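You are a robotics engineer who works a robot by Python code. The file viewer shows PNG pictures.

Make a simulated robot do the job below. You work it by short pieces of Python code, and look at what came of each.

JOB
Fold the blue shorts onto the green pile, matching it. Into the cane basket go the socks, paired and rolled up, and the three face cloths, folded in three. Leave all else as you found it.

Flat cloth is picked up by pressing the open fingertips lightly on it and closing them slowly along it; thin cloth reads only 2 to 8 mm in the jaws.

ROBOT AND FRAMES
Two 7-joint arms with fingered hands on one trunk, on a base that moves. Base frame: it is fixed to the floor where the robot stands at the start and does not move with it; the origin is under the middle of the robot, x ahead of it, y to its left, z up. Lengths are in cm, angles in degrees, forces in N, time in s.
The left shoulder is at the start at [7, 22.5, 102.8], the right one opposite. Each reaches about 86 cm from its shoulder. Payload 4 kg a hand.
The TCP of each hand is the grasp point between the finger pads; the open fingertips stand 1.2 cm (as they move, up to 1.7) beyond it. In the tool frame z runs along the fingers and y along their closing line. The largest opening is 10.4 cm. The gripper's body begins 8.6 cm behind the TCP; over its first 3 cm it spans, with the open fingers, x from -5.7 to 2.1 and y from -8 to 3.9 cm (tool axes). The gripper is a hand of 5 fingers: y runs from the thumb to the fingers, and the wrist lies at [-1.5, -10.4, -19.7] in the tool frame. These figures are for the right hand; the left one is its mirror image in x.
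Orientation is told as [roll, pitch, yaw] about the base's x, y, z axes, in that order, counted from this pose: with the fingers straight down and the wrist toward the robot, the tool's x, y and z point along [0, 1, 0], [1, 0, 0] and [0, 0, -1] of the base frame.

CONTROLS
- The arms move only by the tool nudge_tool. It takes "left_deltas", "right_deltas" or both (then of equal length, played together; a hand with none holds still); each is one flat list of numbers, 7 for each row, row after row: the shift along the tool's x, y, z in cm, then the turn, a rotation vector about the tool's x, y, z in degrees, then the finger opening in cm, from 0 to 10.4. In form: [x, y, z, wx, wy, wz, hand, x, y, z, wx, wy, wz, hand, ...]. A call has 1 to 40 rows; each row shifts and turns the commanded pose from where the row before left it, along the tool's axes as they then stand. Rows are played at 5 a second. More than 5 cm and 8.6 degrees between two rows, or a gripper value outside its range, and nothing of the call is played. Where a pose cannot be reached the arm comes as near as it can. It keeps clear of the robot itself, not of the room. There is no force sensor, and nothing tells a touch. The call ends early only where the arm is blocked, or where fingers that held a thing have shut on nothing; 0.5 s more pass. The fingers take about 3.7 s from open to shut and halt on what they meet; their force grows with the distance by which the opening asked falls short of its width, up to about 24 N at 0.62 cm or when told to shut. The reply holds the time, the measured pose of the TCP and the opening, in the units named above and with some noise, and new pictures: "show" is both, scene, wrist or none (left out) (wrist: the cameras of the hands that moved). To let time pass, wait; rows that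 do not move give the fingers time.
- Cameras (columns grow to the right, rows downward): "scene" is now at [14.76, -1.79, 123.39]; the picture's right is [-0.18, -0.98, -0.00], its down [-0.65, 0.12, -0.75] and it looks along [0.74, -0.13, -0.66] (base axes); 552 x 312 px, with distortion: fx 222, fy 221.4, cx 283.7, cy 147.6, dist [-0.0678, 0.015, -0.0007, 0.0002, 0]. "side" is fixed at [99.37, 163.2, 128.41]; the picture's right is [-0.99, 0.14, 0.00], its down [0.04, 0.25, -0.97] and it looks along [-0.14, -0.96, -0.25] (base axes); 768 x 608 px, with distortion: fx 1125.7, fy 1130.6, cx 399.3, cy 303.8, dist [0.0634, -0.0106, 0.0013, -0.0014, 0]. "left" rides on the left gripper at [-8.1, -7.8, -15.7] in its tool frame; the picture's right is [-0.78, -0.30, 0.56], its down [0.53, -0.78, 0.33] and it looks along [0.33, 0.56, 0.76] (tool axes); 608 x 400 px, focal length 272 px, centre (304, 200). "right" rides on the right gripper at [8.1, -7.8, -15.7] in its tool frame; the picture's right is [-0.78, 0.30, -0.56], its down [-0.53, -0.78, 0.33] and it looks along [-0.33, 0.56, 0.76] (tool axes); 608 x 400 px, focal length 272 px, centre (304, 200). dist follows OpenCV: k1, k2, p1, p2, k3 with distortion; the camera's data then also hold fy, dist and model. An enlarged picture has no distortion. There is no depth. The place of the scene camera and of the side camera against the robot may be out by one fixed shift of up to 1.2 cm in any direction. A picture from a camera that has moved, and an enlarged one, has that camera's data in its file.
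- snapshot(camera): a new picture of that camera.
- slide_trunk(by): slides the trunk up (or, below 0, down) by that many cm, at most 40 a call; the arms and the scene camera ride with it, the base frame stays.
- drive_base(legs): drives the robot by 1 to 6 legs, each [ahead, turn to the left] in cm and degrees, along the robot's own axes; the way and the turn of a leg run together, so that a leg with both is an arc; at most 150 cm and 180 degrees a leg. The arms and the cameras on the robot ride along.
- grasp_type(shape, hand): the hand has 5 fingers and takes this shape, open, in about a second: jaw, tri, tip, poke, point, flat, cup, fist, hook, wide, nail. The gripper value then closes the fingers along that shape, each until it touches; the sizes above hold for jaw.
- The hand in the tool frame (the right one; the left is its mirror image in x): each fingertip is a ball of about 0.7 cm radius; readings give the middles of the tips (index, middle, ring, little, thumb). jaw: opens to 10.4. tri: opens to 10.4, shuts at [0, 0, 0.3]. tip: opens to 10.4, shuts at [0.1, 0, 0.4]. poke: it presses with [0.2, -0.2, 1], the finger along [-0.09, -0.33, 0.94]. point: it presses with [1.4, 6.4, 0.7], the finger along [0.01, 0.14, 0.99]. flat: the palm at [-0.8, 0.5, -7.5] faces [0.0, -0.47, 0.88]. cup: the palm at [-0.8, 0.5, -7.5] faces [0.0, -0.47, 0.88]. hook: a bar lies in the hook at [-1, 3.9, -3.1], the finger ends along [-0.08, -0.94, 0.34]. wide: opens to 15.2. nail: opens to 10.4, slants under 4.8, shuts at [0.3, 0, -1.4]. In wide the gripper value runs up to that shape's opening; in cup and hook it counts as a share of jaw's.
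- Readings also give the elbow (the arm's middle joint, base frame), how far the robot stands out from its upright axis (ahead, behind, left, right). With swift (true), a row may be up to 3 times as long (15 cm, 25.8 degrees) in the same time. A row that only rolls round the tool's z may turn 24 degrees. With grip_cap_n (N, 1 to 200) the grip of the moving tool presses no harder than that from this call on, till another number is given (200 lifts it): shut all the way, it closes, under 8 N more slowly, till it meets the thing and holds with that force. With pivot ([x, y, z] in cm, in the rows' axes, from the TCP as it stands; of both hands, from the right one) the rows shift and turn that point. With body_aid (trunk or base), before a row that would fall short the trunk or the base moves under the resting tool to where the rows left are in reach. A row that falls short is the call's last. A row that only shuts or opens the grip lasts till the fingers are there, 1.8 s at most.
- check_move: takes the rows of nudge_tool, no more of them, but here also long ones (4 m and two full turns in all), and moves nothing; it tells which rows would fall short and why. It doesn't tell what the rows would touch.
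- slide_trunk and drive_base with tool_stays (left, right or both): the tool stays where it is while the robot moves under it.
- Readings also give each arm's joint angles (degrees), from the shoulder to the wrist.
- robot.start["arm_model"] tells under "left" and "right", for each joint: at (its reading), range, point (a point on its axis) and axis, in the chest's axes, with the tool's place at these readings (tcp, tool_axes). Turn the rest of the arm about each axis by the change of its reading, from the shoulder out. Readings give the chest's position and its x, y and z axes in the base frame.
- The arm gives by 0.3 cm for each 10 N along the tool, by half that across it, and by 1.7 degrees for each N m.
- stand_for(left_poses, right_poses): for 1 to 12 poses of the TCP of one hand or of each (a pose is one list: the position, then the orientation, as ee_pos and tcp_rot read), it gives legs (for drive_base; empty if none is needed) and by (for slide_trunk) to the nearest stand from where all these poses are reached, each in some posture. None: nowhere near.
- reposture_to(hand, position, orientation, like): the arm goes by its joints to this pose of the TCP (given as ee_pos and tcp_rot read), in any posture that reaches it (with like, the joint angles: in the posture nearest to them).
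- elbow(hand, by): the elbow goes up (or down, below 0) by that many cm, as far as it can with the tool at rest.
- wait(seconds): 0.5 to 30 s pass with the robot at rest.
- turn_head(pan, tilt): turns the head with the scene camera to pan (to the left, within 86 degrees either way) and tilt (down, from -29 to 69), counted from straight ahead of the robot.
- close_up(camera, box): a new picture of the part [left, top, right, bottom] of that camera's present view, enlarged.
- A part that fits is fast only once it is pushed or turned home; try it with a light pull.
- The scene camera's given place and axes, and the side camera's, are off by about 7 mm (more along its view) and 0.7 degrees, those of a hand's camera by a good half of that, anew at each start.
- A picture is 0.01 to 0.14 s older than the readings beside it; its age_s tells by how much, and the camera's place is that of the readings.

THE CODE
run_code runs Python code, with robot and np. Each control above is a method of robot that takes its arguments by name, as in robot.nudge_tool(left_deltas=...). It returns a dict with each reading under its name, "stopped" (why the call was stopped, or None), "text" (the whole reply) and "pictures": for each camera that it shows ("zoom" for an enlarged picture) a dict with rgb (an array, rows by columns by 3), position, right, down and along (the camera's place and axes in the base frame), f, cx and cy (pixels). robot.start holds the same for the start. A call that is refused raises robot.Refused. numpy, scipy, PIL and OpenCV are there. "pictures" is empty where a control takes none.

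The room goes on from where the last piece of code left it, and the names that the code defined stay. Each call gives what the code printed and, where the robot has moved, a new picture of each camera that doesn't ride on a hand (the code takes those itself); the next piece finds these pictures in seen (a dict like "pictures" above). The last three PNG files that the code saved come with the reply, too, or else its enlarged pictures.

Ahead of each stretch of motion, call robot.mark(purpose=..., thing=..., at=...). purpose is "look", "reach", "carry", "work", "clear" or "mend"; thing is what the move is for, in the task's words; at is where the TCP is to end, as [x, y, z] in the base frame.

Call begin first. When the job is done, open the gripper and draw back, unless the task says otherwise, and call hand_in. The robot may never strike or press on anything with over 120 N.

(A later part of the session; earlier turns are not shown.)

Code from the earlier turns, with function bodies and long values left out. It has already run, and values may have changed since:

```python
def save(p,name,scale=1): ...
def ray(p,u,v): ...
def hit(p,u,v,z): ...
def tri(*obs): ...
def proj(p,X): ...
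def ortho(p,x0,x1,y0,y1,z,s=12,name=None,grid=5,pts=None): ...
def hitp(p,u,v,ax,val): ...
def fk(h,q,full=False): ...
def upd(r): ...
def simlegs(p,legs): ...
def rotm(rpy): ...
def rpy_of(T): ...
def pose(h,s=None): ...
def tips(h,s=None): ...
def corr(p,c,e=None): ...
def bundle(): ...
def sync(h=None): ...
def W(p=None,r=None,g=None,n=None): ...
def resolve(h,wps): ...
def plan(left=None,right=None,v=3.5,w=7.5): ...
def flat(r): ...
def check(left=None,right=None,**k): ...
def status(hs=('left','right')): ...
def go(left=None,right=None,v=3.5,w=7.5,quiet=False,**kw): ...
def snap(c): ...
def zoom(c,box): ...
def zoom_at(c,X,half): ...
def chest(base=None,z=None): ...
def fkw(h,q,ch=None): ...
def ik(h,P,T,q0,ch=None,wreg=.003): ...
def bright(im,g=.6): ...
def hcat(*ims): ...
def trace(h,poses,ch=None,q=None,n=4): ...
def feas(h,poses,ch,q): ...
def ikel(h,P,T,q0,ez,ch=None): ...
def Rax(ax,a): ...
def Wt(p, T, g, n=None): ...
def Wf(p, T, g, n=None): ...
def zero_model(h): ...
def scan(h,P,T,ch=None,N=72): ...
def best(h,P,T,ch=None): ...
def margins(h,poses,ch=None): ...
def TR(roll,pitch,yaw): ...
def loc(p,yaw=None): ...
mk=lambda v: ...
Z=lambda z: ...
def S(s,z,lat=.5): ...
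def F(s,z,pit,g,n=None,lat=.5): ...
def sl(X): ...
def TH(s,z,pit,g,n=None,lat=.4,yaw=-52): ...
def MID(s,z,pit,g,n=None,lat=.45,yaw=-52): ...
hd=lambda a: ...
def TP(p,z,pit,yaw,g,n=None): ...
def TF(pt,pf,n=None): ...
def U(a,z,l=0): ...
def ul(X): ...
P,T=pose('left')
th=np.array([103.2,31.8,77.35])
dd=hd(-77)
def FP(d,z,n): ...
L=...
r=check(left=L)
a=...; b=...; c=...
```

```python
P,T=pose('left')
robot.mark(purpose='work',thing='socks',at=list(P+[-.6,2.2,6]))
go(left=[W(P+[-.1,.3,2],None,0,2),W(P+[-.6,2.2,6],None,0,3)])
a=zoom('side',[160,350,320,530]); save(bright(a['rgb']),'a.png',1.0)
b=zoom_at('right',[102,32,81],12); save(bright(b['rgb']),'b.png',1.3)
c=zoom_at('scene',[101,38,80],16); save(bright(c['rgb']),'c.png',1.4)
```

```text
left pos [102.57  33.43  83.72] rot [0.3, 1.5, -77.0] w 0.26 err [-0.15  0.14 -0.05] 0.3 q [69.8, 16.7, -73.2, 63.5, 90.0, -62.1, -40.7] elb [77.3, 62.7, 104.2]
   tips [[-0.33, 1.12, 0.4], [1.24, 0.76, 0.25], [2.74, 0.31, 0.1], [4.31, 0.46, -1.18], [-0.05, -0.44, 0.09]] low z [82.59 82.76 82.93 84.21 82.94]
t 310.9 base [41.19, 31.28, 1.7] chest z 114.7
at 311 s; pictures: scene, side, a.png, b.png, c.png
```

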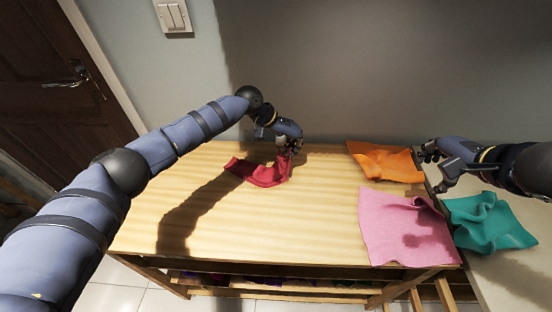

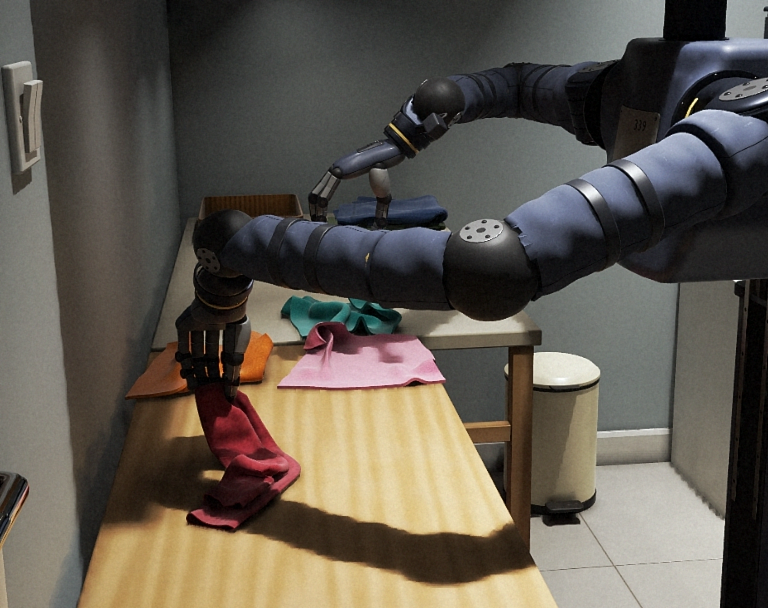

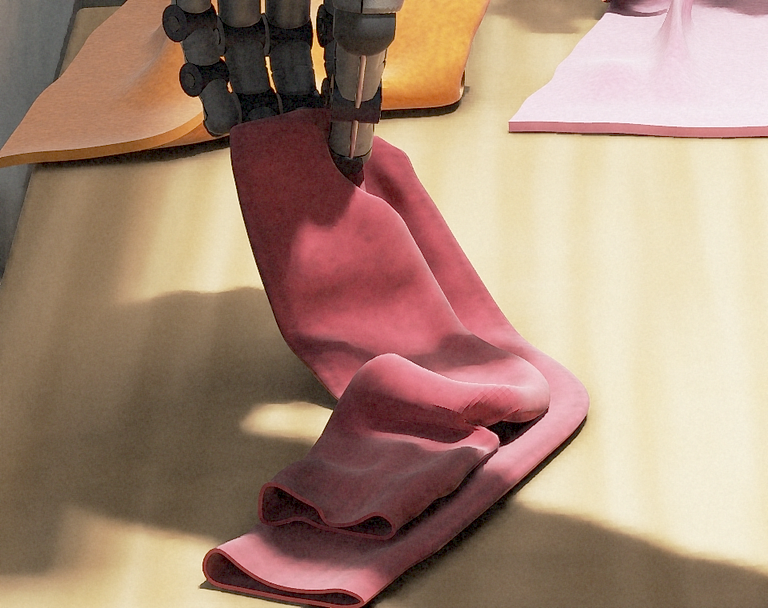

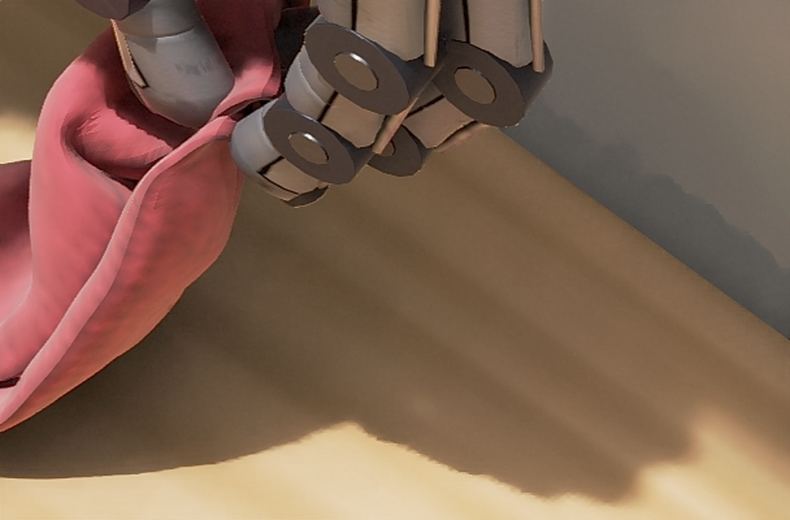

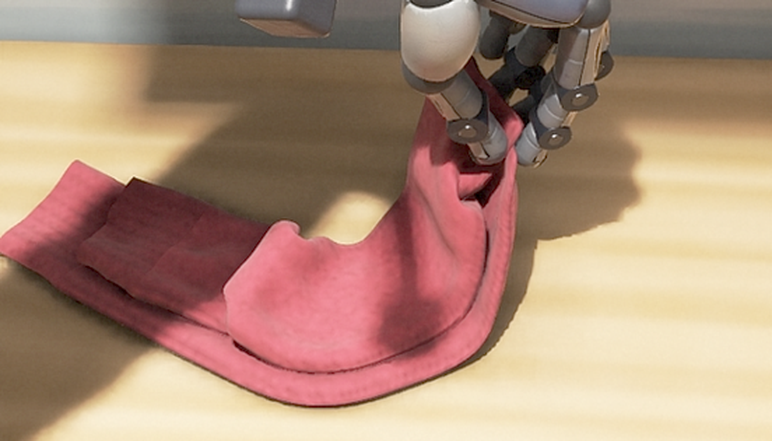

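```python
b=zoom('right',[0,40,130,150]) if False else zoom_at('right',[103,33,84],7); save(bright(b['rgb'],.5),'b.png',1.3)
d=zoom_at('left',[103,33,84],5); save(bright(d['rgb'],.5),'a.png',1.3)
c=zoom_at('scene',[103,33,84],6); save(bright(c['rgb'],.5),'c.png',1.4)
```

```text
at 311 s; pictures: b.png, a.png, c.png
```

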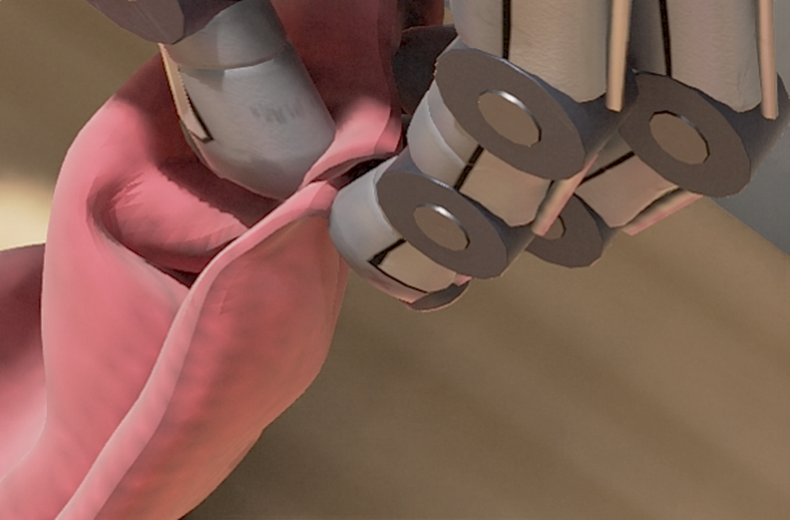

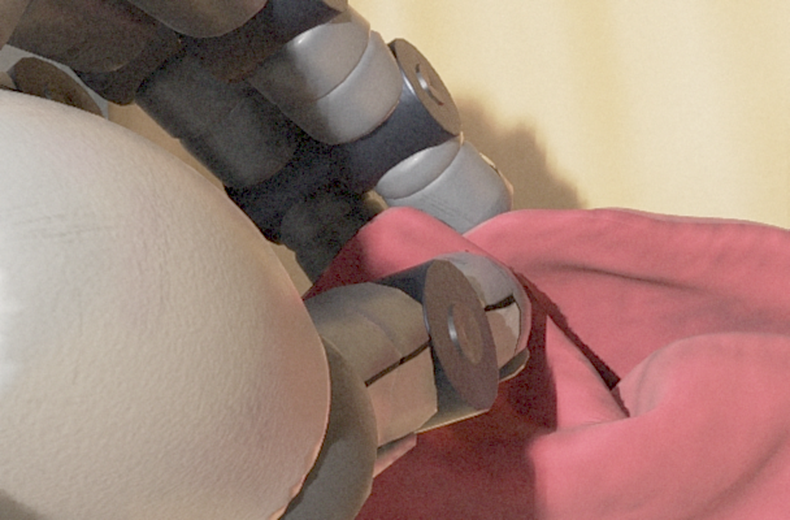

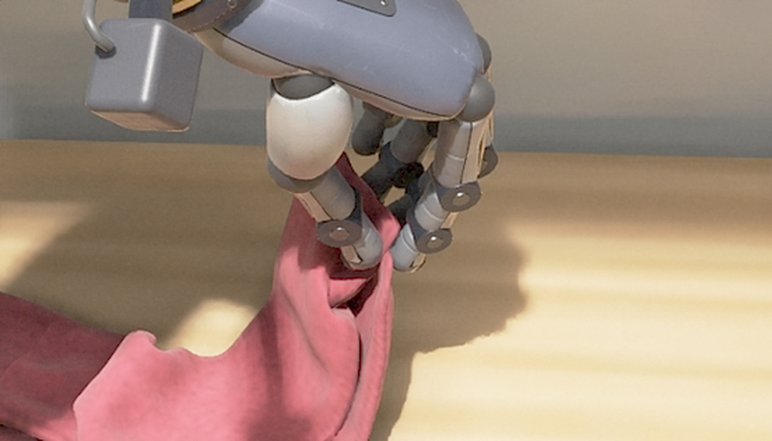

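```python
L=[W([100,41,93],[0,0,-68],0),W([93,47,102],[0,-3,-52],0),W([86.5,50,106],[0,-5,-40],0),W(n=2)]
r=check(left=L,v=2.6)
if 'short' not in r['text']:
    robot.mark(purpose='carry',thing='socks',at=[86.5,50,106])
    go(left=L,v=2.6)
    a=zoom_at('side',[87,50,92],24); save(bright(a['rgb']),'a.png',1.0)
    b=snap('left'); save(bright(b['rgb']),'b.png',1.3)
    c=zoom_at('scene',[87,50,92],30); save(bright(c['rgb']),'c.png',1.4)
```

```text
16 rows: every row is in reach
left fingertips at the last pose, as now bent (base frame): [[87.0, 49.2, 105.6], [87.7, 50.5, 105.7], [88.4, 52.1, 105.8], [89.4, 53.2, 107.1], [86.0, 50.4, 105.8]]
left pos [ 86.32  50.14 105.9 ] rot [-0.1, -5.0, -40.1] w 0.26 err [-0.18  0.14 -0.1 ] 0.1 q [83.1, 64.2, -60.9, 125.9, 86.8, -70.6, 20.7] elb [62.1, 83.5, 113.6]
   tips [[-0.33, 1.12, 0.4], [1.2, 0.98, 0.4], [2.74, 0.31, 0.1], [4.31, 0.46, -1.18], [0.1, -0.4, 0.11]] low z [104.9  104.88 105.12 106.41 105.06]
t 314.2 base [41.19, 31.28, 1.7] chest z 114.55
at 316 s; pictures: scene, side, a.png, b.png, c.png
```

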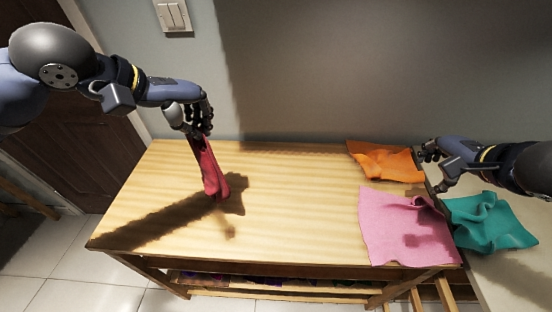

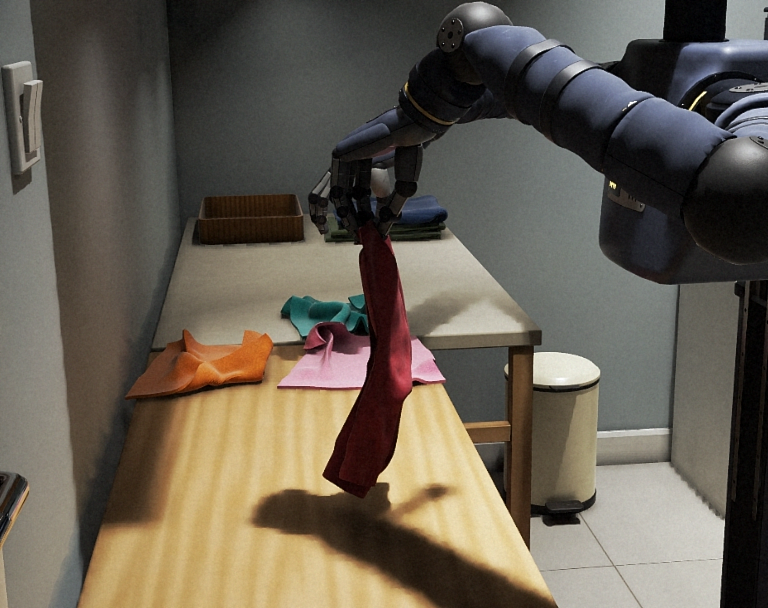

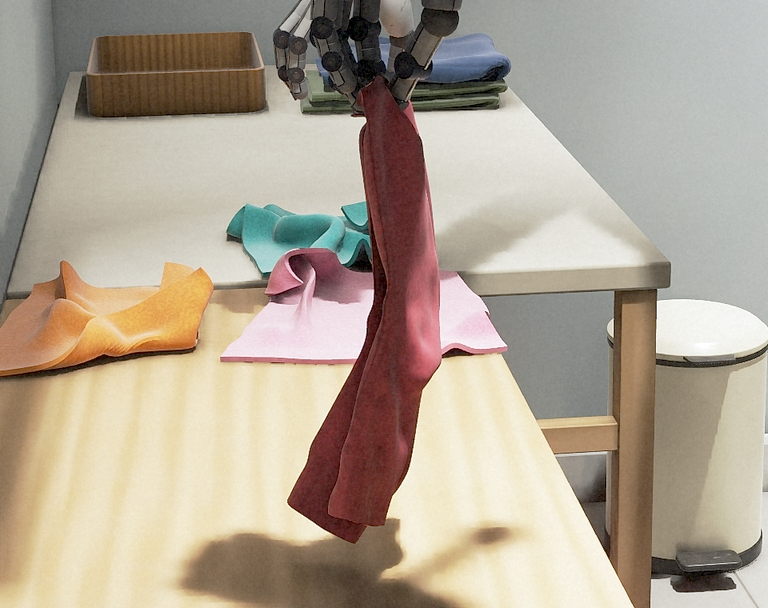

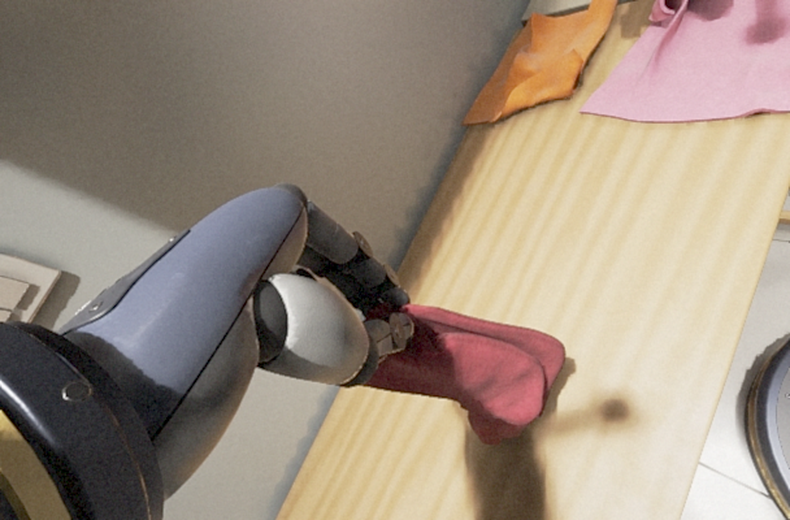

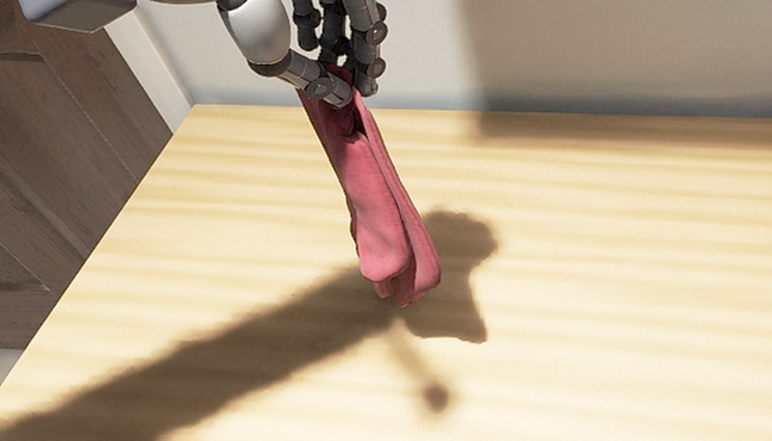

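```python
L=[W([80,54,105],[0,-5,-60],0),W([81.5,50,101.3],[0,-3,-60],0),W([85,42,94],[0,0,-52],0),W([90,37.5,87.5],[0,3,-36],0),W([96.3,35.8,82],[0,3,-22],0)]
r=check(left=L,v=2.0)
if 'short' not in r['text']:
    robot.mark(purpose='carry',thing='socks',at=[96.3,35.8,82])
    go(left=L,v=2.0)
    a=zoom_at('side',[90,42,78],17); save(bright(a['rgb']),'a.png',1.1)
    b=zoom_at('right',[92,40,78],20); save(bright(b['rgb']),'b.png',1.3)
    c=zoom_at('scene',[89,44,77],22); save(bright(c['rgb']),'c.png',1.4)
```

```text
23 rows: every row is in reach
left fingertips at the last pose, as now bent (base frame): [[97.1, 35.2, 81.5], [97.4, 36.7, 81.5], [97.5, 38.4, 81.8], [98.3, 39.7, 83.1], [95.8, 36.1, 81.9]]
left pos [96.13 35.91 81.93] rot [0.1, 2.9, -21.8] w 0.23 err [-0.17  0.11 -0.07] 0.2 q [63.9, 27.7, -78.7, 99.2, 42.0, -68.7, 49.3] elb [74.0, 68.5, 101.8]
   tips [[-0.33, 1.12, 0.4], [1.2, 0.98, 0.4], [2.74, 0.31, 0.1], [4.31, 0.46, -1.18], [0.13, -0.41, 0.11]] low z [80.77 80.78 81.12 82.39 81.14]
t 324.9 base [41.19, 31.28, 1.7] chest z 114.65
at 325 s; pictures: scene, side, a.png, b.png, c.png
```

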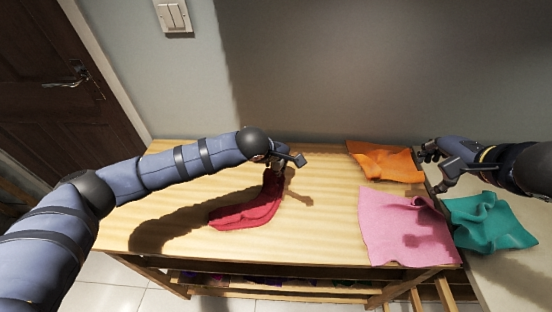

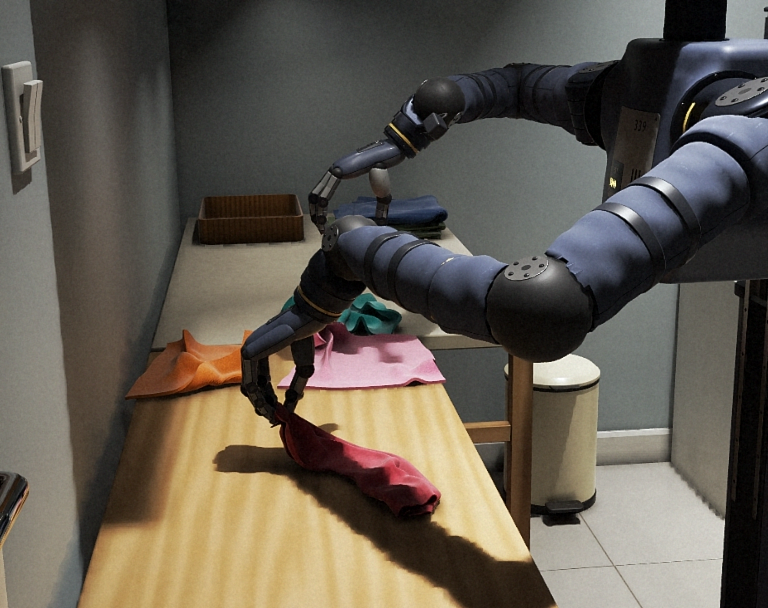

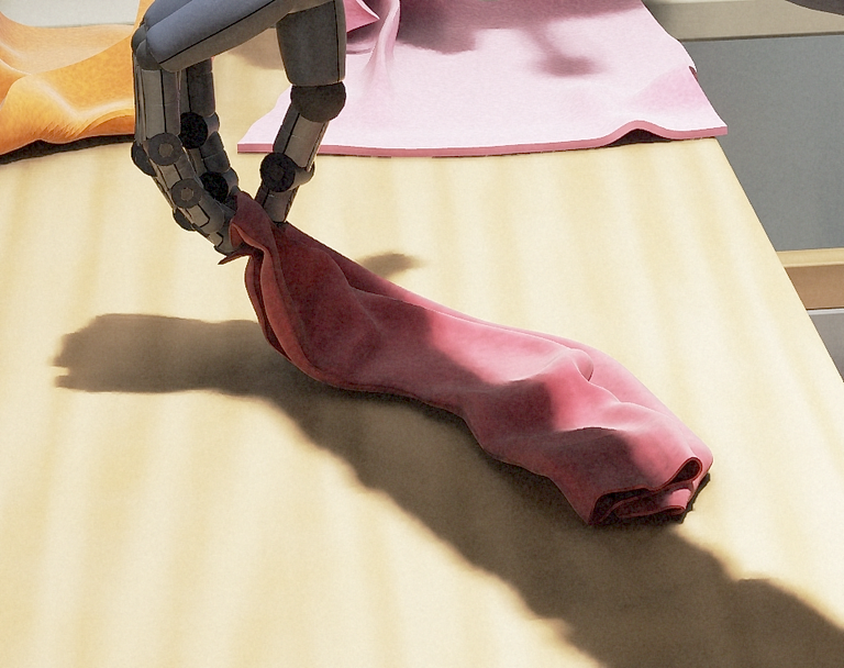

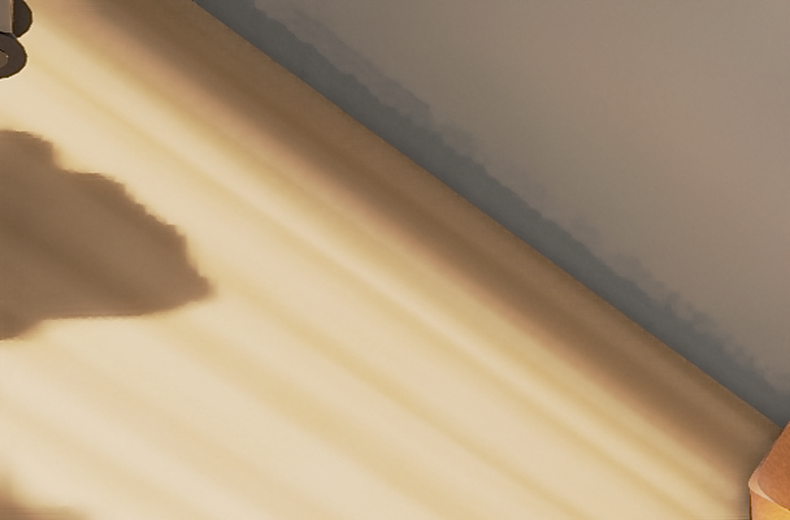

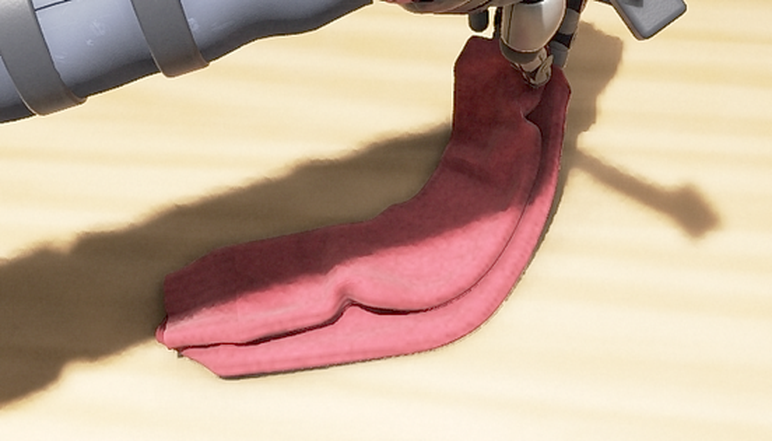

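```python
im1=ortho(c,74,104,26,58,76.3,s=24,grid=2);save(bright(im1),'a.png',1)
b=zoom_at('left',[93,37,78],13); save(bright(b['rgb']),'b.png',1.3)
print(tips('left').round(2))
```

```text
[[97.03 35.2  81.47]
 [97.47 36.67 81.48]
 [97.43 38.34 81.82]
 [98.21 39.72 83.09]
 [95.79 36.19 81.84]]
at 325 s; pictures: a.png, b.png
```

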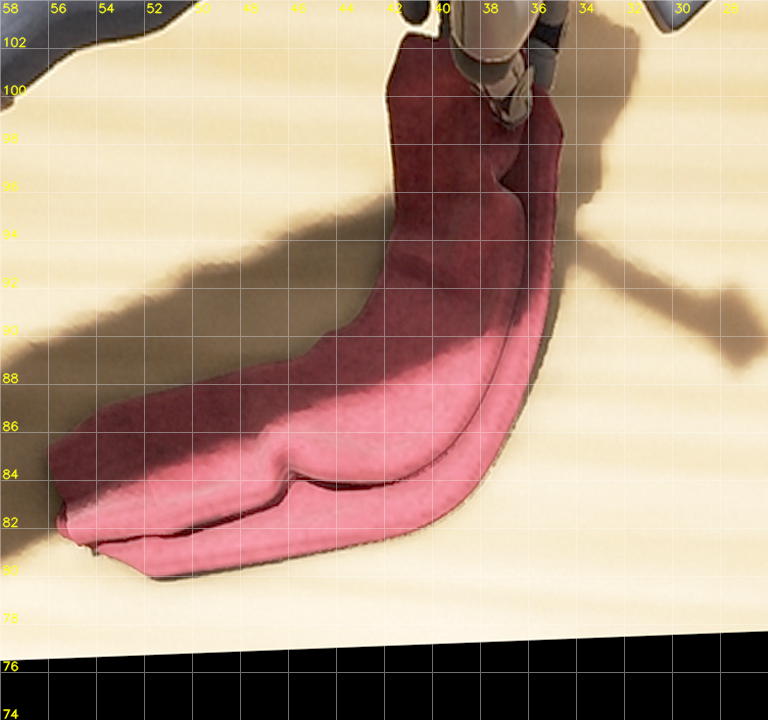

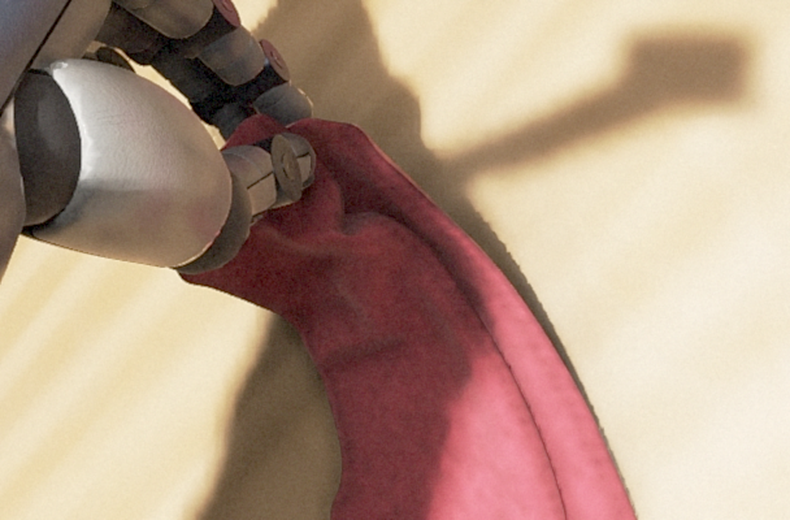

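```python
L=[W([96.0,36.1,81.0],[0,-22,-22],0,3),W([94.0,36.7,80.2],[0,-42,-24],0,3),W([91.3,37.6,78.35],[0,-48,-28],0,3)]
r=check(left=L)
if 'short' not in r['text']:
    robot.mark(purpose='work',thing='socks',at=list(L[-1]['p']))
    go(left=L)
    a=zoom_at('side',[90,40,78],13); save(bright(a['rgb']),'a.png',1.1)
    b=zoom_at('left',[91,38,78],10); save(bright(b['rgb']),'b.png',1.3)
    c=zoom_at('scene',[89,42,77],18); save(bright(c['rgb']),'c.png',1.4)
```

```text
9 rows: every row is in reach
left fingertips at the last pose, as now bent (base frame): [[92.0, 36.9, 78.8], [92.5, 38.3, 78.7], [92.7, 40.0, 78.4], [92.7, 41.8, 79.4], [91.1, 38.0, 77.9]]
left pos [91.19 37.69 78.28] rot [0.0, -47.9, -27.9] w 0.13 err [-0.11  0.09 -0.07] 0.1 q [20.5, 41.2, -66.1, 109.3, -60.6, -31.6, 100.1] elb [56.4, 74.7, 90.5]
   tips [[-0.31, 1.2, 0.58], [1.29, 0.85, 0.48], [2.78, 0.21, 0.09], [4.34, 0.4, -1.15], [0.16, -0.36, 0.16]] low z [78.08 77.89 77.68 78.65 77.21]
t 327.3 base [41.19, 31.28, 1.7] chest z 114.62
at 328 s; pictures: scene, side, a.png, b.png, c.png
```

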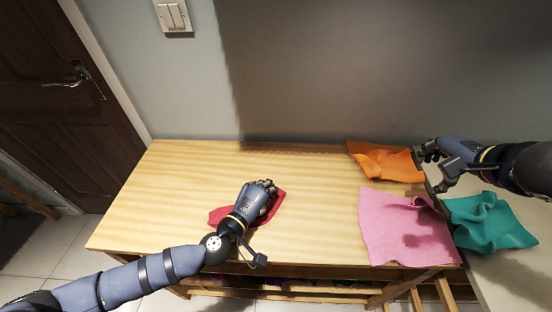

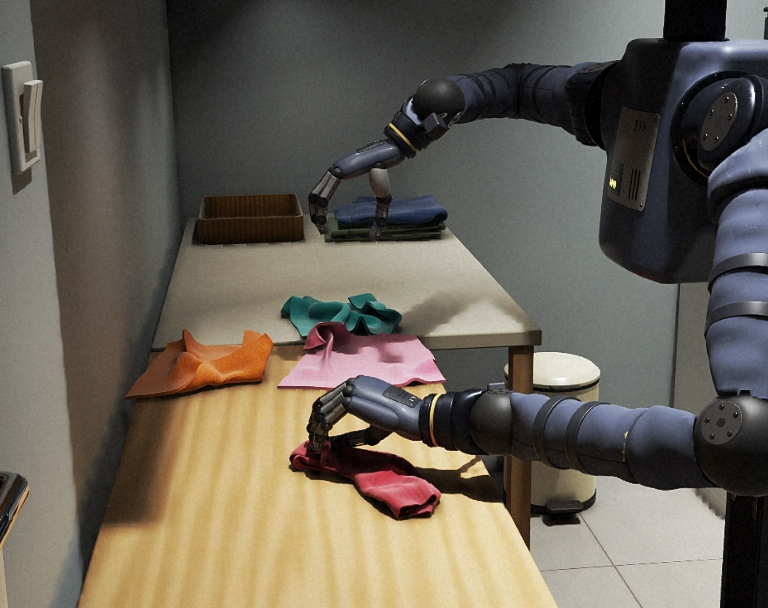

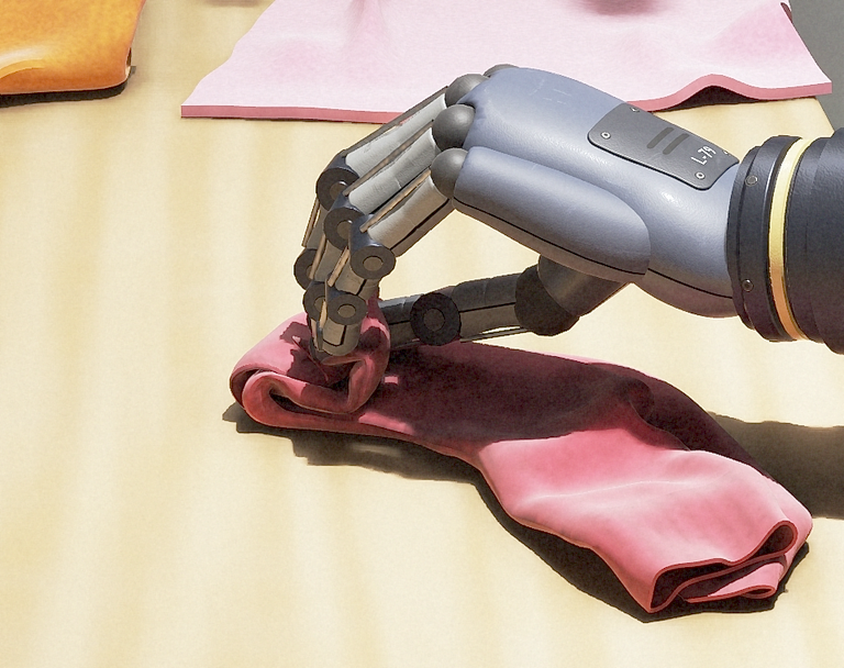

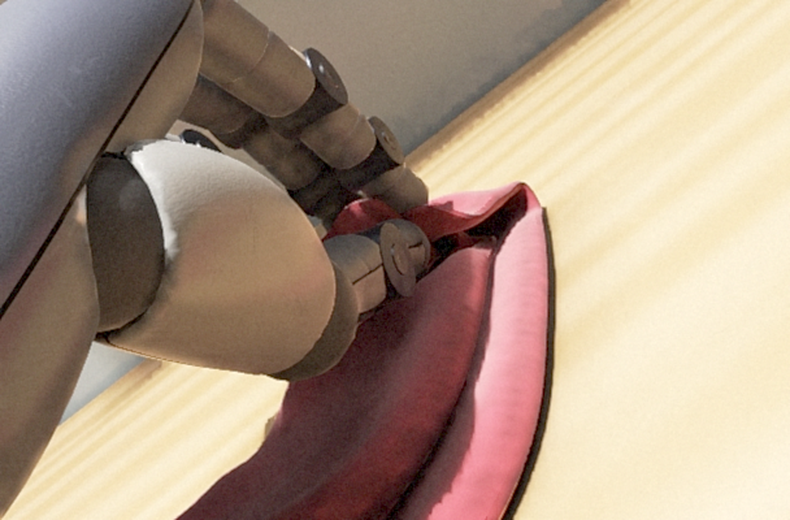

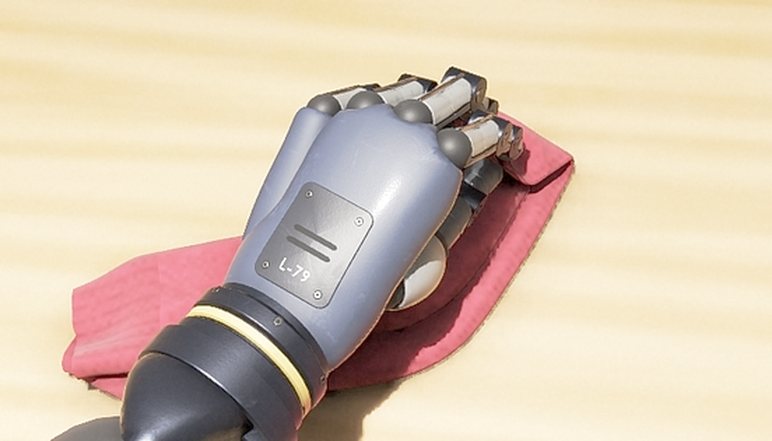

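```python
P,T=pose('left');f0=P+T@np.array([0,1.0,.45]);t1=tips('left')[4];print(f0,t1)
O=f0*[1,1,0];u=hd(152)
L=[TF(U(3.0,77.7),U(0,78.3),4),TF(U(5.4,77.8),U(-.1,77.65),4),TF(U(6.2,78.3),U(.5,78.7),2),TF(U(7.0,78.3),U(1.7,78.5),2),TF(U(7.4,78.0),U(2.3,77.7),2),W(n=1)]
r=check(left=L)
if 'short' not in r['text']:
    robot.mark(purpose='work',thing='socks',at=list(L[-2]['p']))
    go(left=L)
    a=zoom_at('side',[90,40,78],13); save(bright(a['rgb']),'a.png',1.1)
    b=zoom_at('left',[91,38,77.5],10); save(bright(b['rgb']),'b.png',1.3)
    c=zoom_at('scene',[89,42,77],18); save(bright(c['rgb']),'c.png',1.4)
```

```text
[92.07757974 37.22005072 78.72028386] [91.15648601 37.88878822 77.90562044]
16 rows: every row is in reach
left fingertips at the last pose, as now bent (base frame): [[88.6, 38.8, 77.5], [89.1, 40.2, 77.5], [89.2, 42.0, 78.0], [90.1, 43.2, 79.3], [87.5, 39.8, 78.0]]
left pos [87.69 39.65 78.19] rot [0.1, 3.1, -28.0] w 3.6 err [-0.12  0.16 -0.01] 0.3 q [61.7, 40.0, -87.8, 115.4, 36.5, -62.7, 53.9] elb [69.9, 74.5, 102.1]
   tips [[-0.57, 2.46, 0.56], [1.12, 2.58, 0.34], [2.79, 2.55, 0.03], [4.3, 2.74, -1.18], [-0.02, -2.58, 0.33]] low z [76.8  77.01 77.33 78.53 77.3 ]
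t 331.6 base [41.19, 31.28, 1.7] chest z 114.63
at 332 s; pictures: scene, side, a.png, b.png, c.png
```

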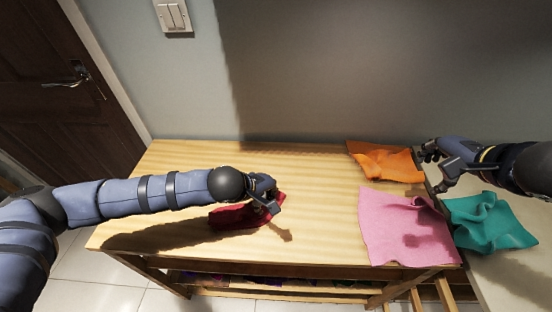

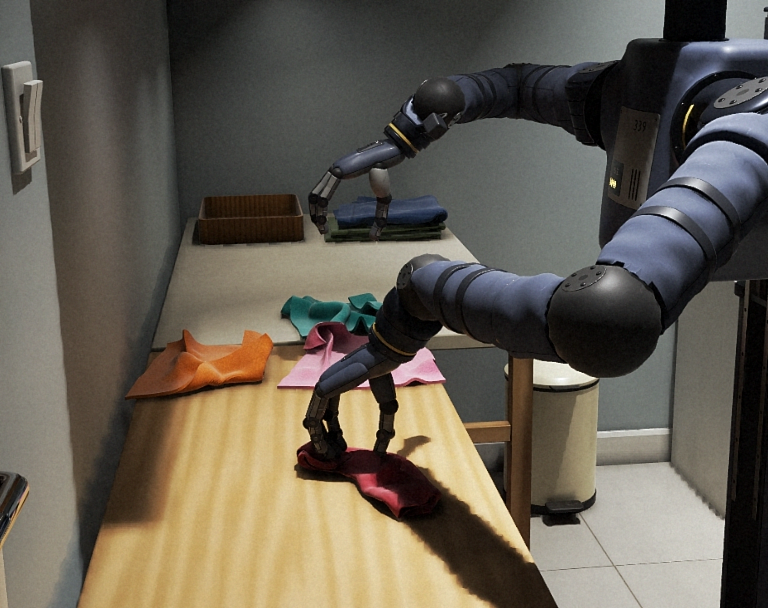

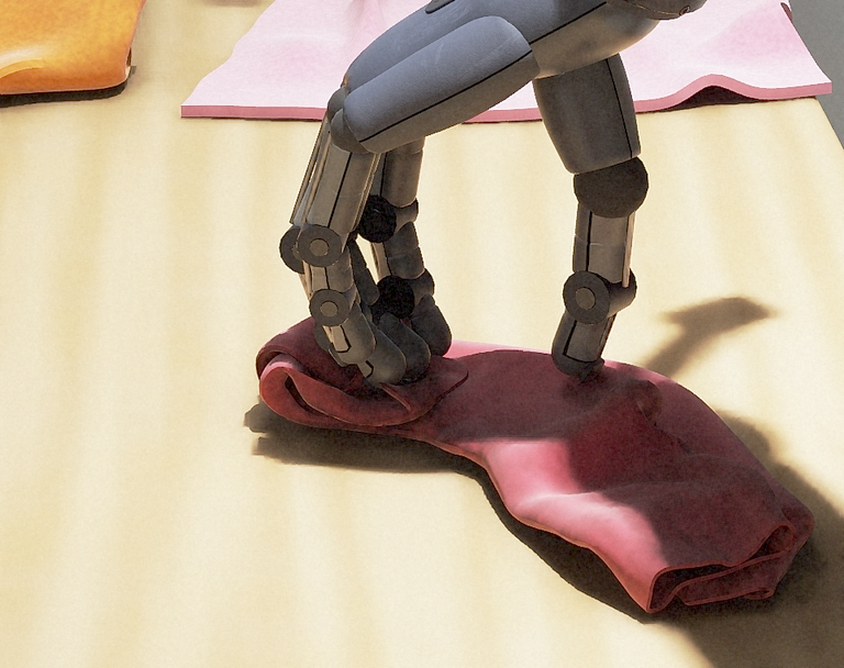

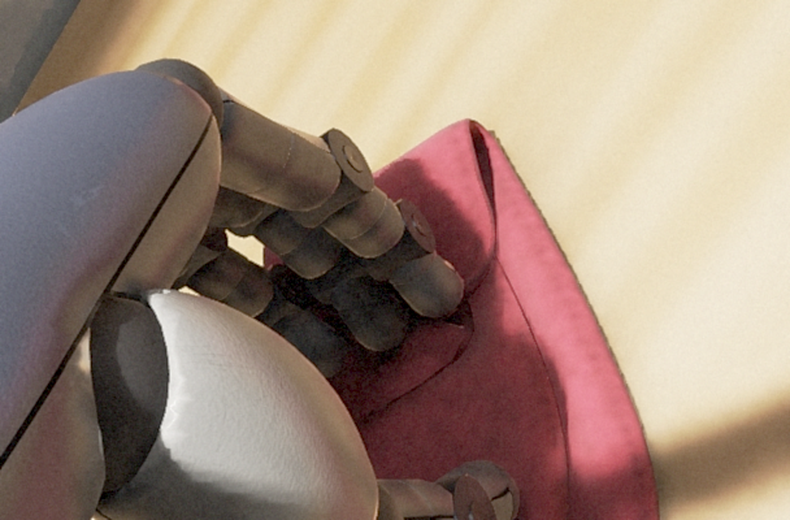

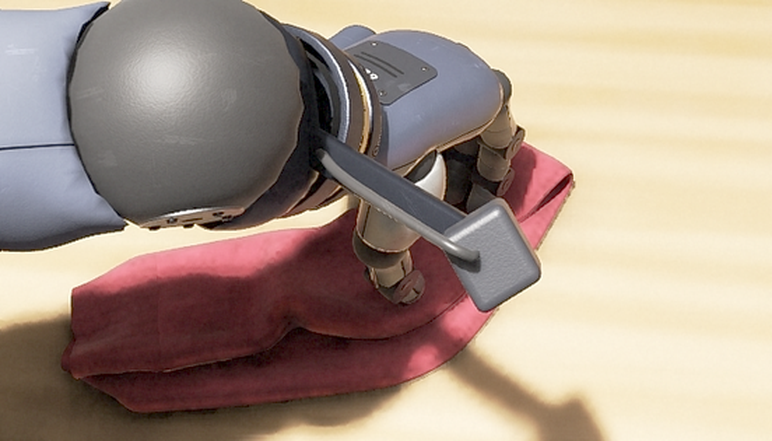

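```python
status(['left'])
a=zoom_at('side',[91.5,39.5,78],7); save(bright(a['rgb'],.5),'a.png',1.1)
b=zoom_at('left',[91,38,77.5],10)
c=zoom_at('scene',[89,42,77],18)
im1=ortho(b,80,100,30,50,77.3,s=30,grid=2);im2=ortho(c,80,100,30,50,77.3,s=30,grid=2)
save(np.hstack([bright(im1),bright(im2)]),'b.png',1)
X,e=tri((b,472/1.3,121/1.3),(c,573/1.4,176/1.4));print('U right',X,e,ul(X))
print([ul(t) for t in tips('left')],O,u)
```

```text
left pos [87.69 39.65 78.19] rot [0.1, 3.1, -28.0] w 3.6 err [-0.12  0.16 -0.01] 0.3 q [61.7, 40.0, -87.8, 115.4, 36.5, -62.7, 53.9] elb [69.9, 74.5, 102.1]
   tips [[-0.57, 2.46, 0.56], [1.12, 2.58, 0.34], [2.79, 2.55, 0.03], [4.3, 2.74, -1.18], [-0.02, -2.58, 0.33]] low z [76.8  77.01 77.33 78.53 77.3 ]
t 331.6 base [41.19, 31.28, 1.7] chest z 114.63
U right [91.39 34.01 77.39] [0.1, 0.1] a -0.9 l -3.2 z 77.4
['a 2.6 l -0.5 z 77.5', 'a 2.5 l 1.2 z 77.7', 'a 2.5 l 2.9 z 78.0', 'a 2.2 l 4.4 z 79.2', 'a 7.6 l 0.1 z 78.0'] [92.07757974 37.22005072  0.        ] [-0.88294759  0.46947156  0.        ]
at 332 s; pictures: a.png, b.png
```

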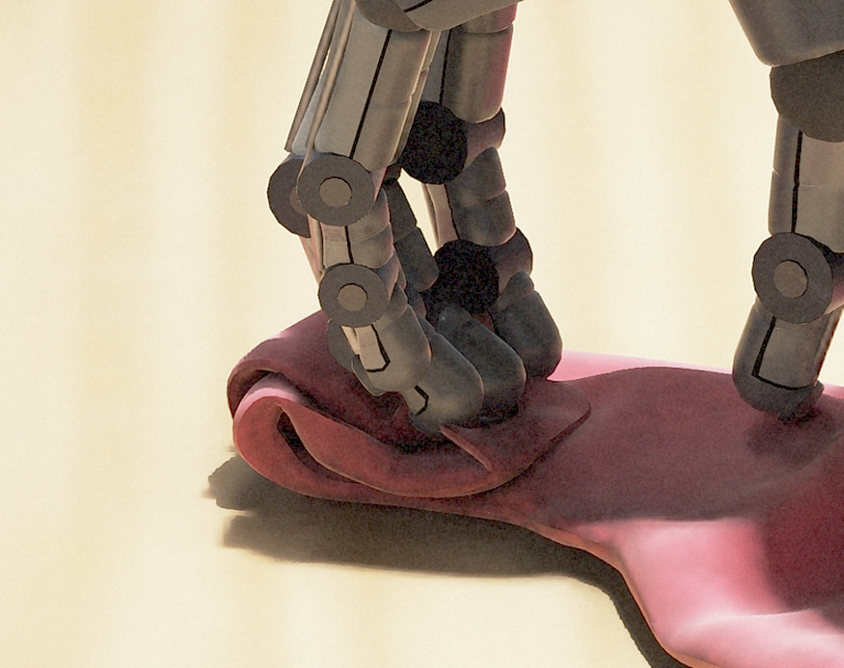

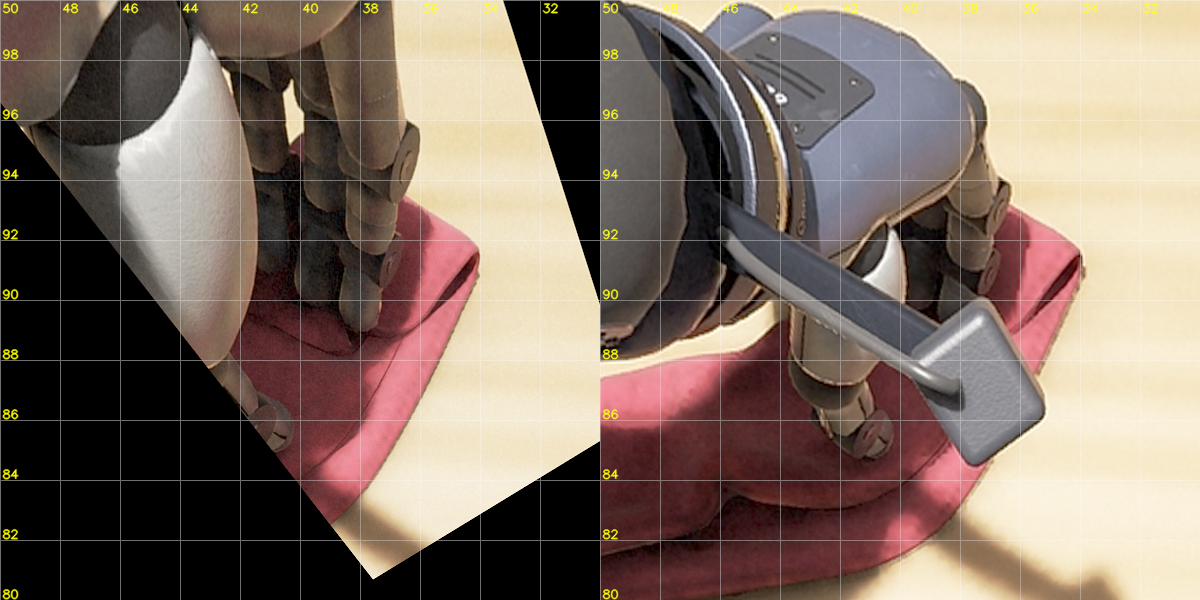

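```python
L=[TF(U(4.5,78.7,.3),U(2.4,77.85,.1),5),TF(U(3.4,79.0,.4),U(1.3,79.1,.3),3),TF(U(2.5,77.95,.5),U(-1.0,79.7,.2),3),TF(U(2.5,77.8,.5),U(-3.1,78.7,-.1),3),TF(U(2.5,77.8,.5),U(-3.0,76.8,-.1),3)]
r=check(left=L)
if 'short' not in r['text']:
    robot.mark(purpose='work',thing='socks',at=list(L[-1]['p']))
    go(left=L)
    a=zoom_at('side',[91,40,78],11); save(bright(a['rgb'],.5),'a.png',1.1)
    b=zoom_at('left',[91,38,77.5],10); save(bright(b['rgb']),'b.png',1.3)
    c=zoom_at('scene',[89,42,77],18); save(bright(c['rgb']),'c.png',1.4)
```

```text
17 rows: every row is in reach
left fingertips at the last pose, as now bent (base frame): [[94.0, 35.5, 76.6], [95.0, 36.9, 76.7], [96.0, 38.2, 77.1], [97.2, 39.3, 78.2], [90.2, 38.8, 77.7]]
left pos [92.41 37.36 77.74] rot [0.1, 10.4, -34.1] w 4.26 err [-0.03  0.12  0.1 ] 0.2 q [70.5, 30.4, -92.4, 98.5, 54.4, -59.1, 39.8] elb [74.4, 69.9, 104.7]
   tips [[-0.66, 2.85, 0.37], [1.15, 2.68, 0.34], [2.73, 2.78, 0.04], [4.29, 3.02, -1.2], [0.02, -2.88, 0.22]] low z [76.16 76.22 76.5  77.68 77.34]
t 335.5 base [41.19, 31.28, 1.7] chest z 114.62
at 336 s; pictures: scene, side, a.png, b.png, c.png
```

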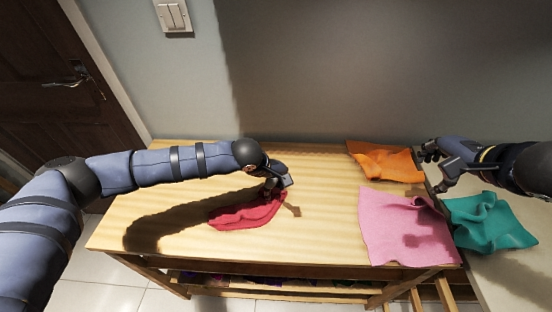

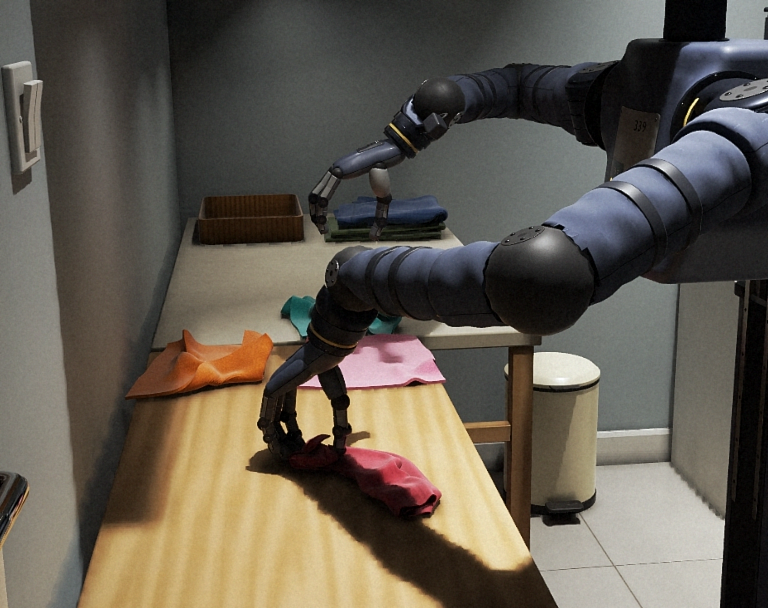

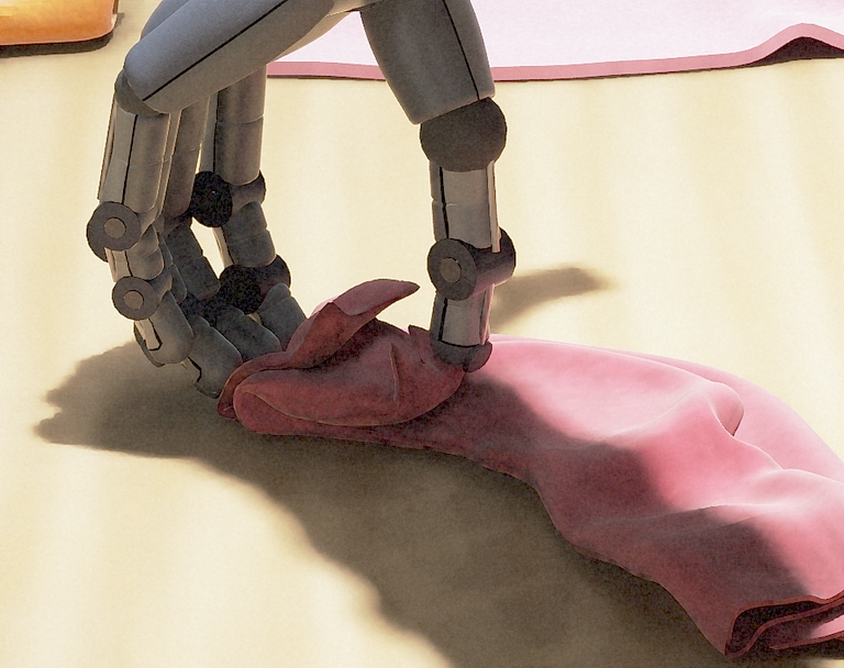

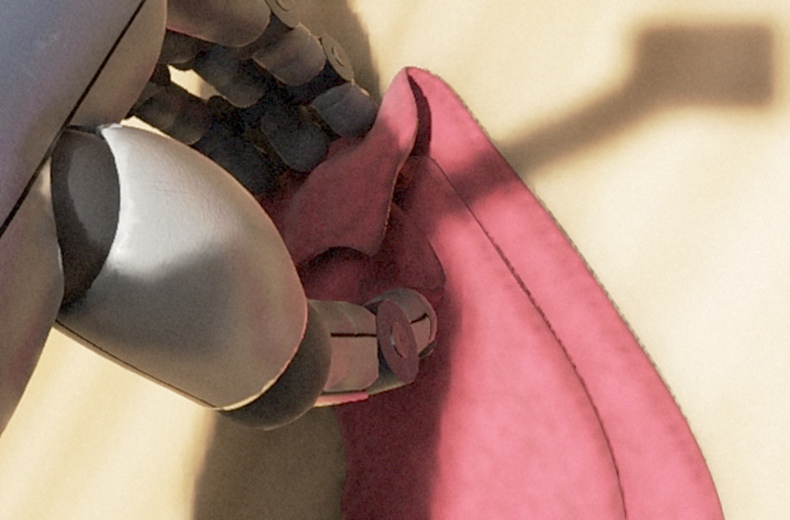

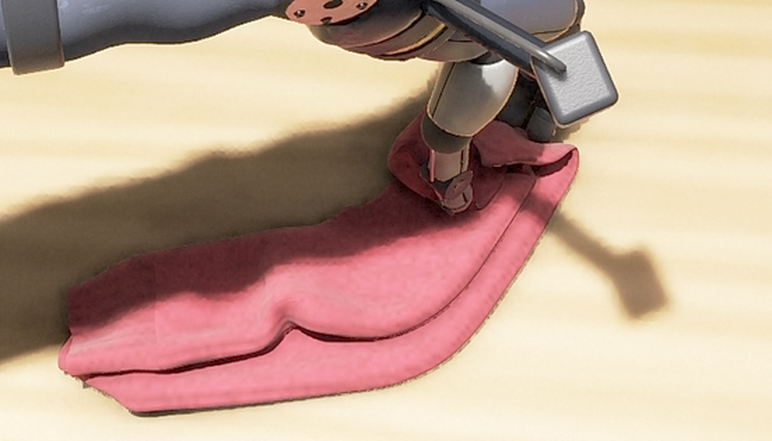

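```python
L=[TF(U(2.4,80.4,.5),U(-3.2,77.0,0),3),TF(U(1.1,80.3,.6),U(-3.3,76.9,.1),2),TF(U(1.2,78.3,.6),U(-3.0,76.8,.1),3),TF(U(1.3,77.95,.6),U(-1.9,76.95,.2),3),TF(U(1.5,77.9,.6),U(-1.0,77.6,.3),3),TF(U(2.0,77.9,.6),U(.05,78.35,.35),3),W(n=1)]
r=check(left=L)
if 'short' not in r['text']:
    robot.mark(purpose='work',thing='socks',at=list(L[-2]['p']))
    go(left=L)
    a=zoom_at('side',[91,40,78],9); save(bright(a['rgb'],.5),'a.png',1.1)
    b=zoom_at('left',[91,38,78],8); save(bright(b['rgb']),'b.png',1.3)
    c=zoom_at('scene',[89,42,77],18); save(bright(c['rgb']),'c.png',1.4)
```

```text
18 rows: every row is in reach
left fingertips at the last pose, as now bent (base frame): [[93.2, 36.2, 78.6], [94.1, 37.6, 78.7], [95.1, 39.0, 79.0], [96.0, 40.2, 80.3], [89.0, 39.9, 77.4]]
left pos [91.24 38.3  78.42] rot [0.0, -13.0, -35.2] w 0.59 err [-0.09  0.13 -0.05] 0.2 q [58.2, 43.4, -88.6, 113.2, 21.0, -43.4, 54.9] elb [68.1, 76.0, 101.3]
   tips [[-0.59, 1.1, 0.4], [1.12, 0.92, 0.36], [2.81, 0.52, 0.06], [4.25, 0.62, -1.17], [-0.13, -0.29, 0.11]] low z [77.58 77.58 77.78 79.   77.55]
t 339.7 base [41.19, 31.28, 1.7] chest z 114.63
at 340 s; pictures: scene, side, a.png, b.png, c.png
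```

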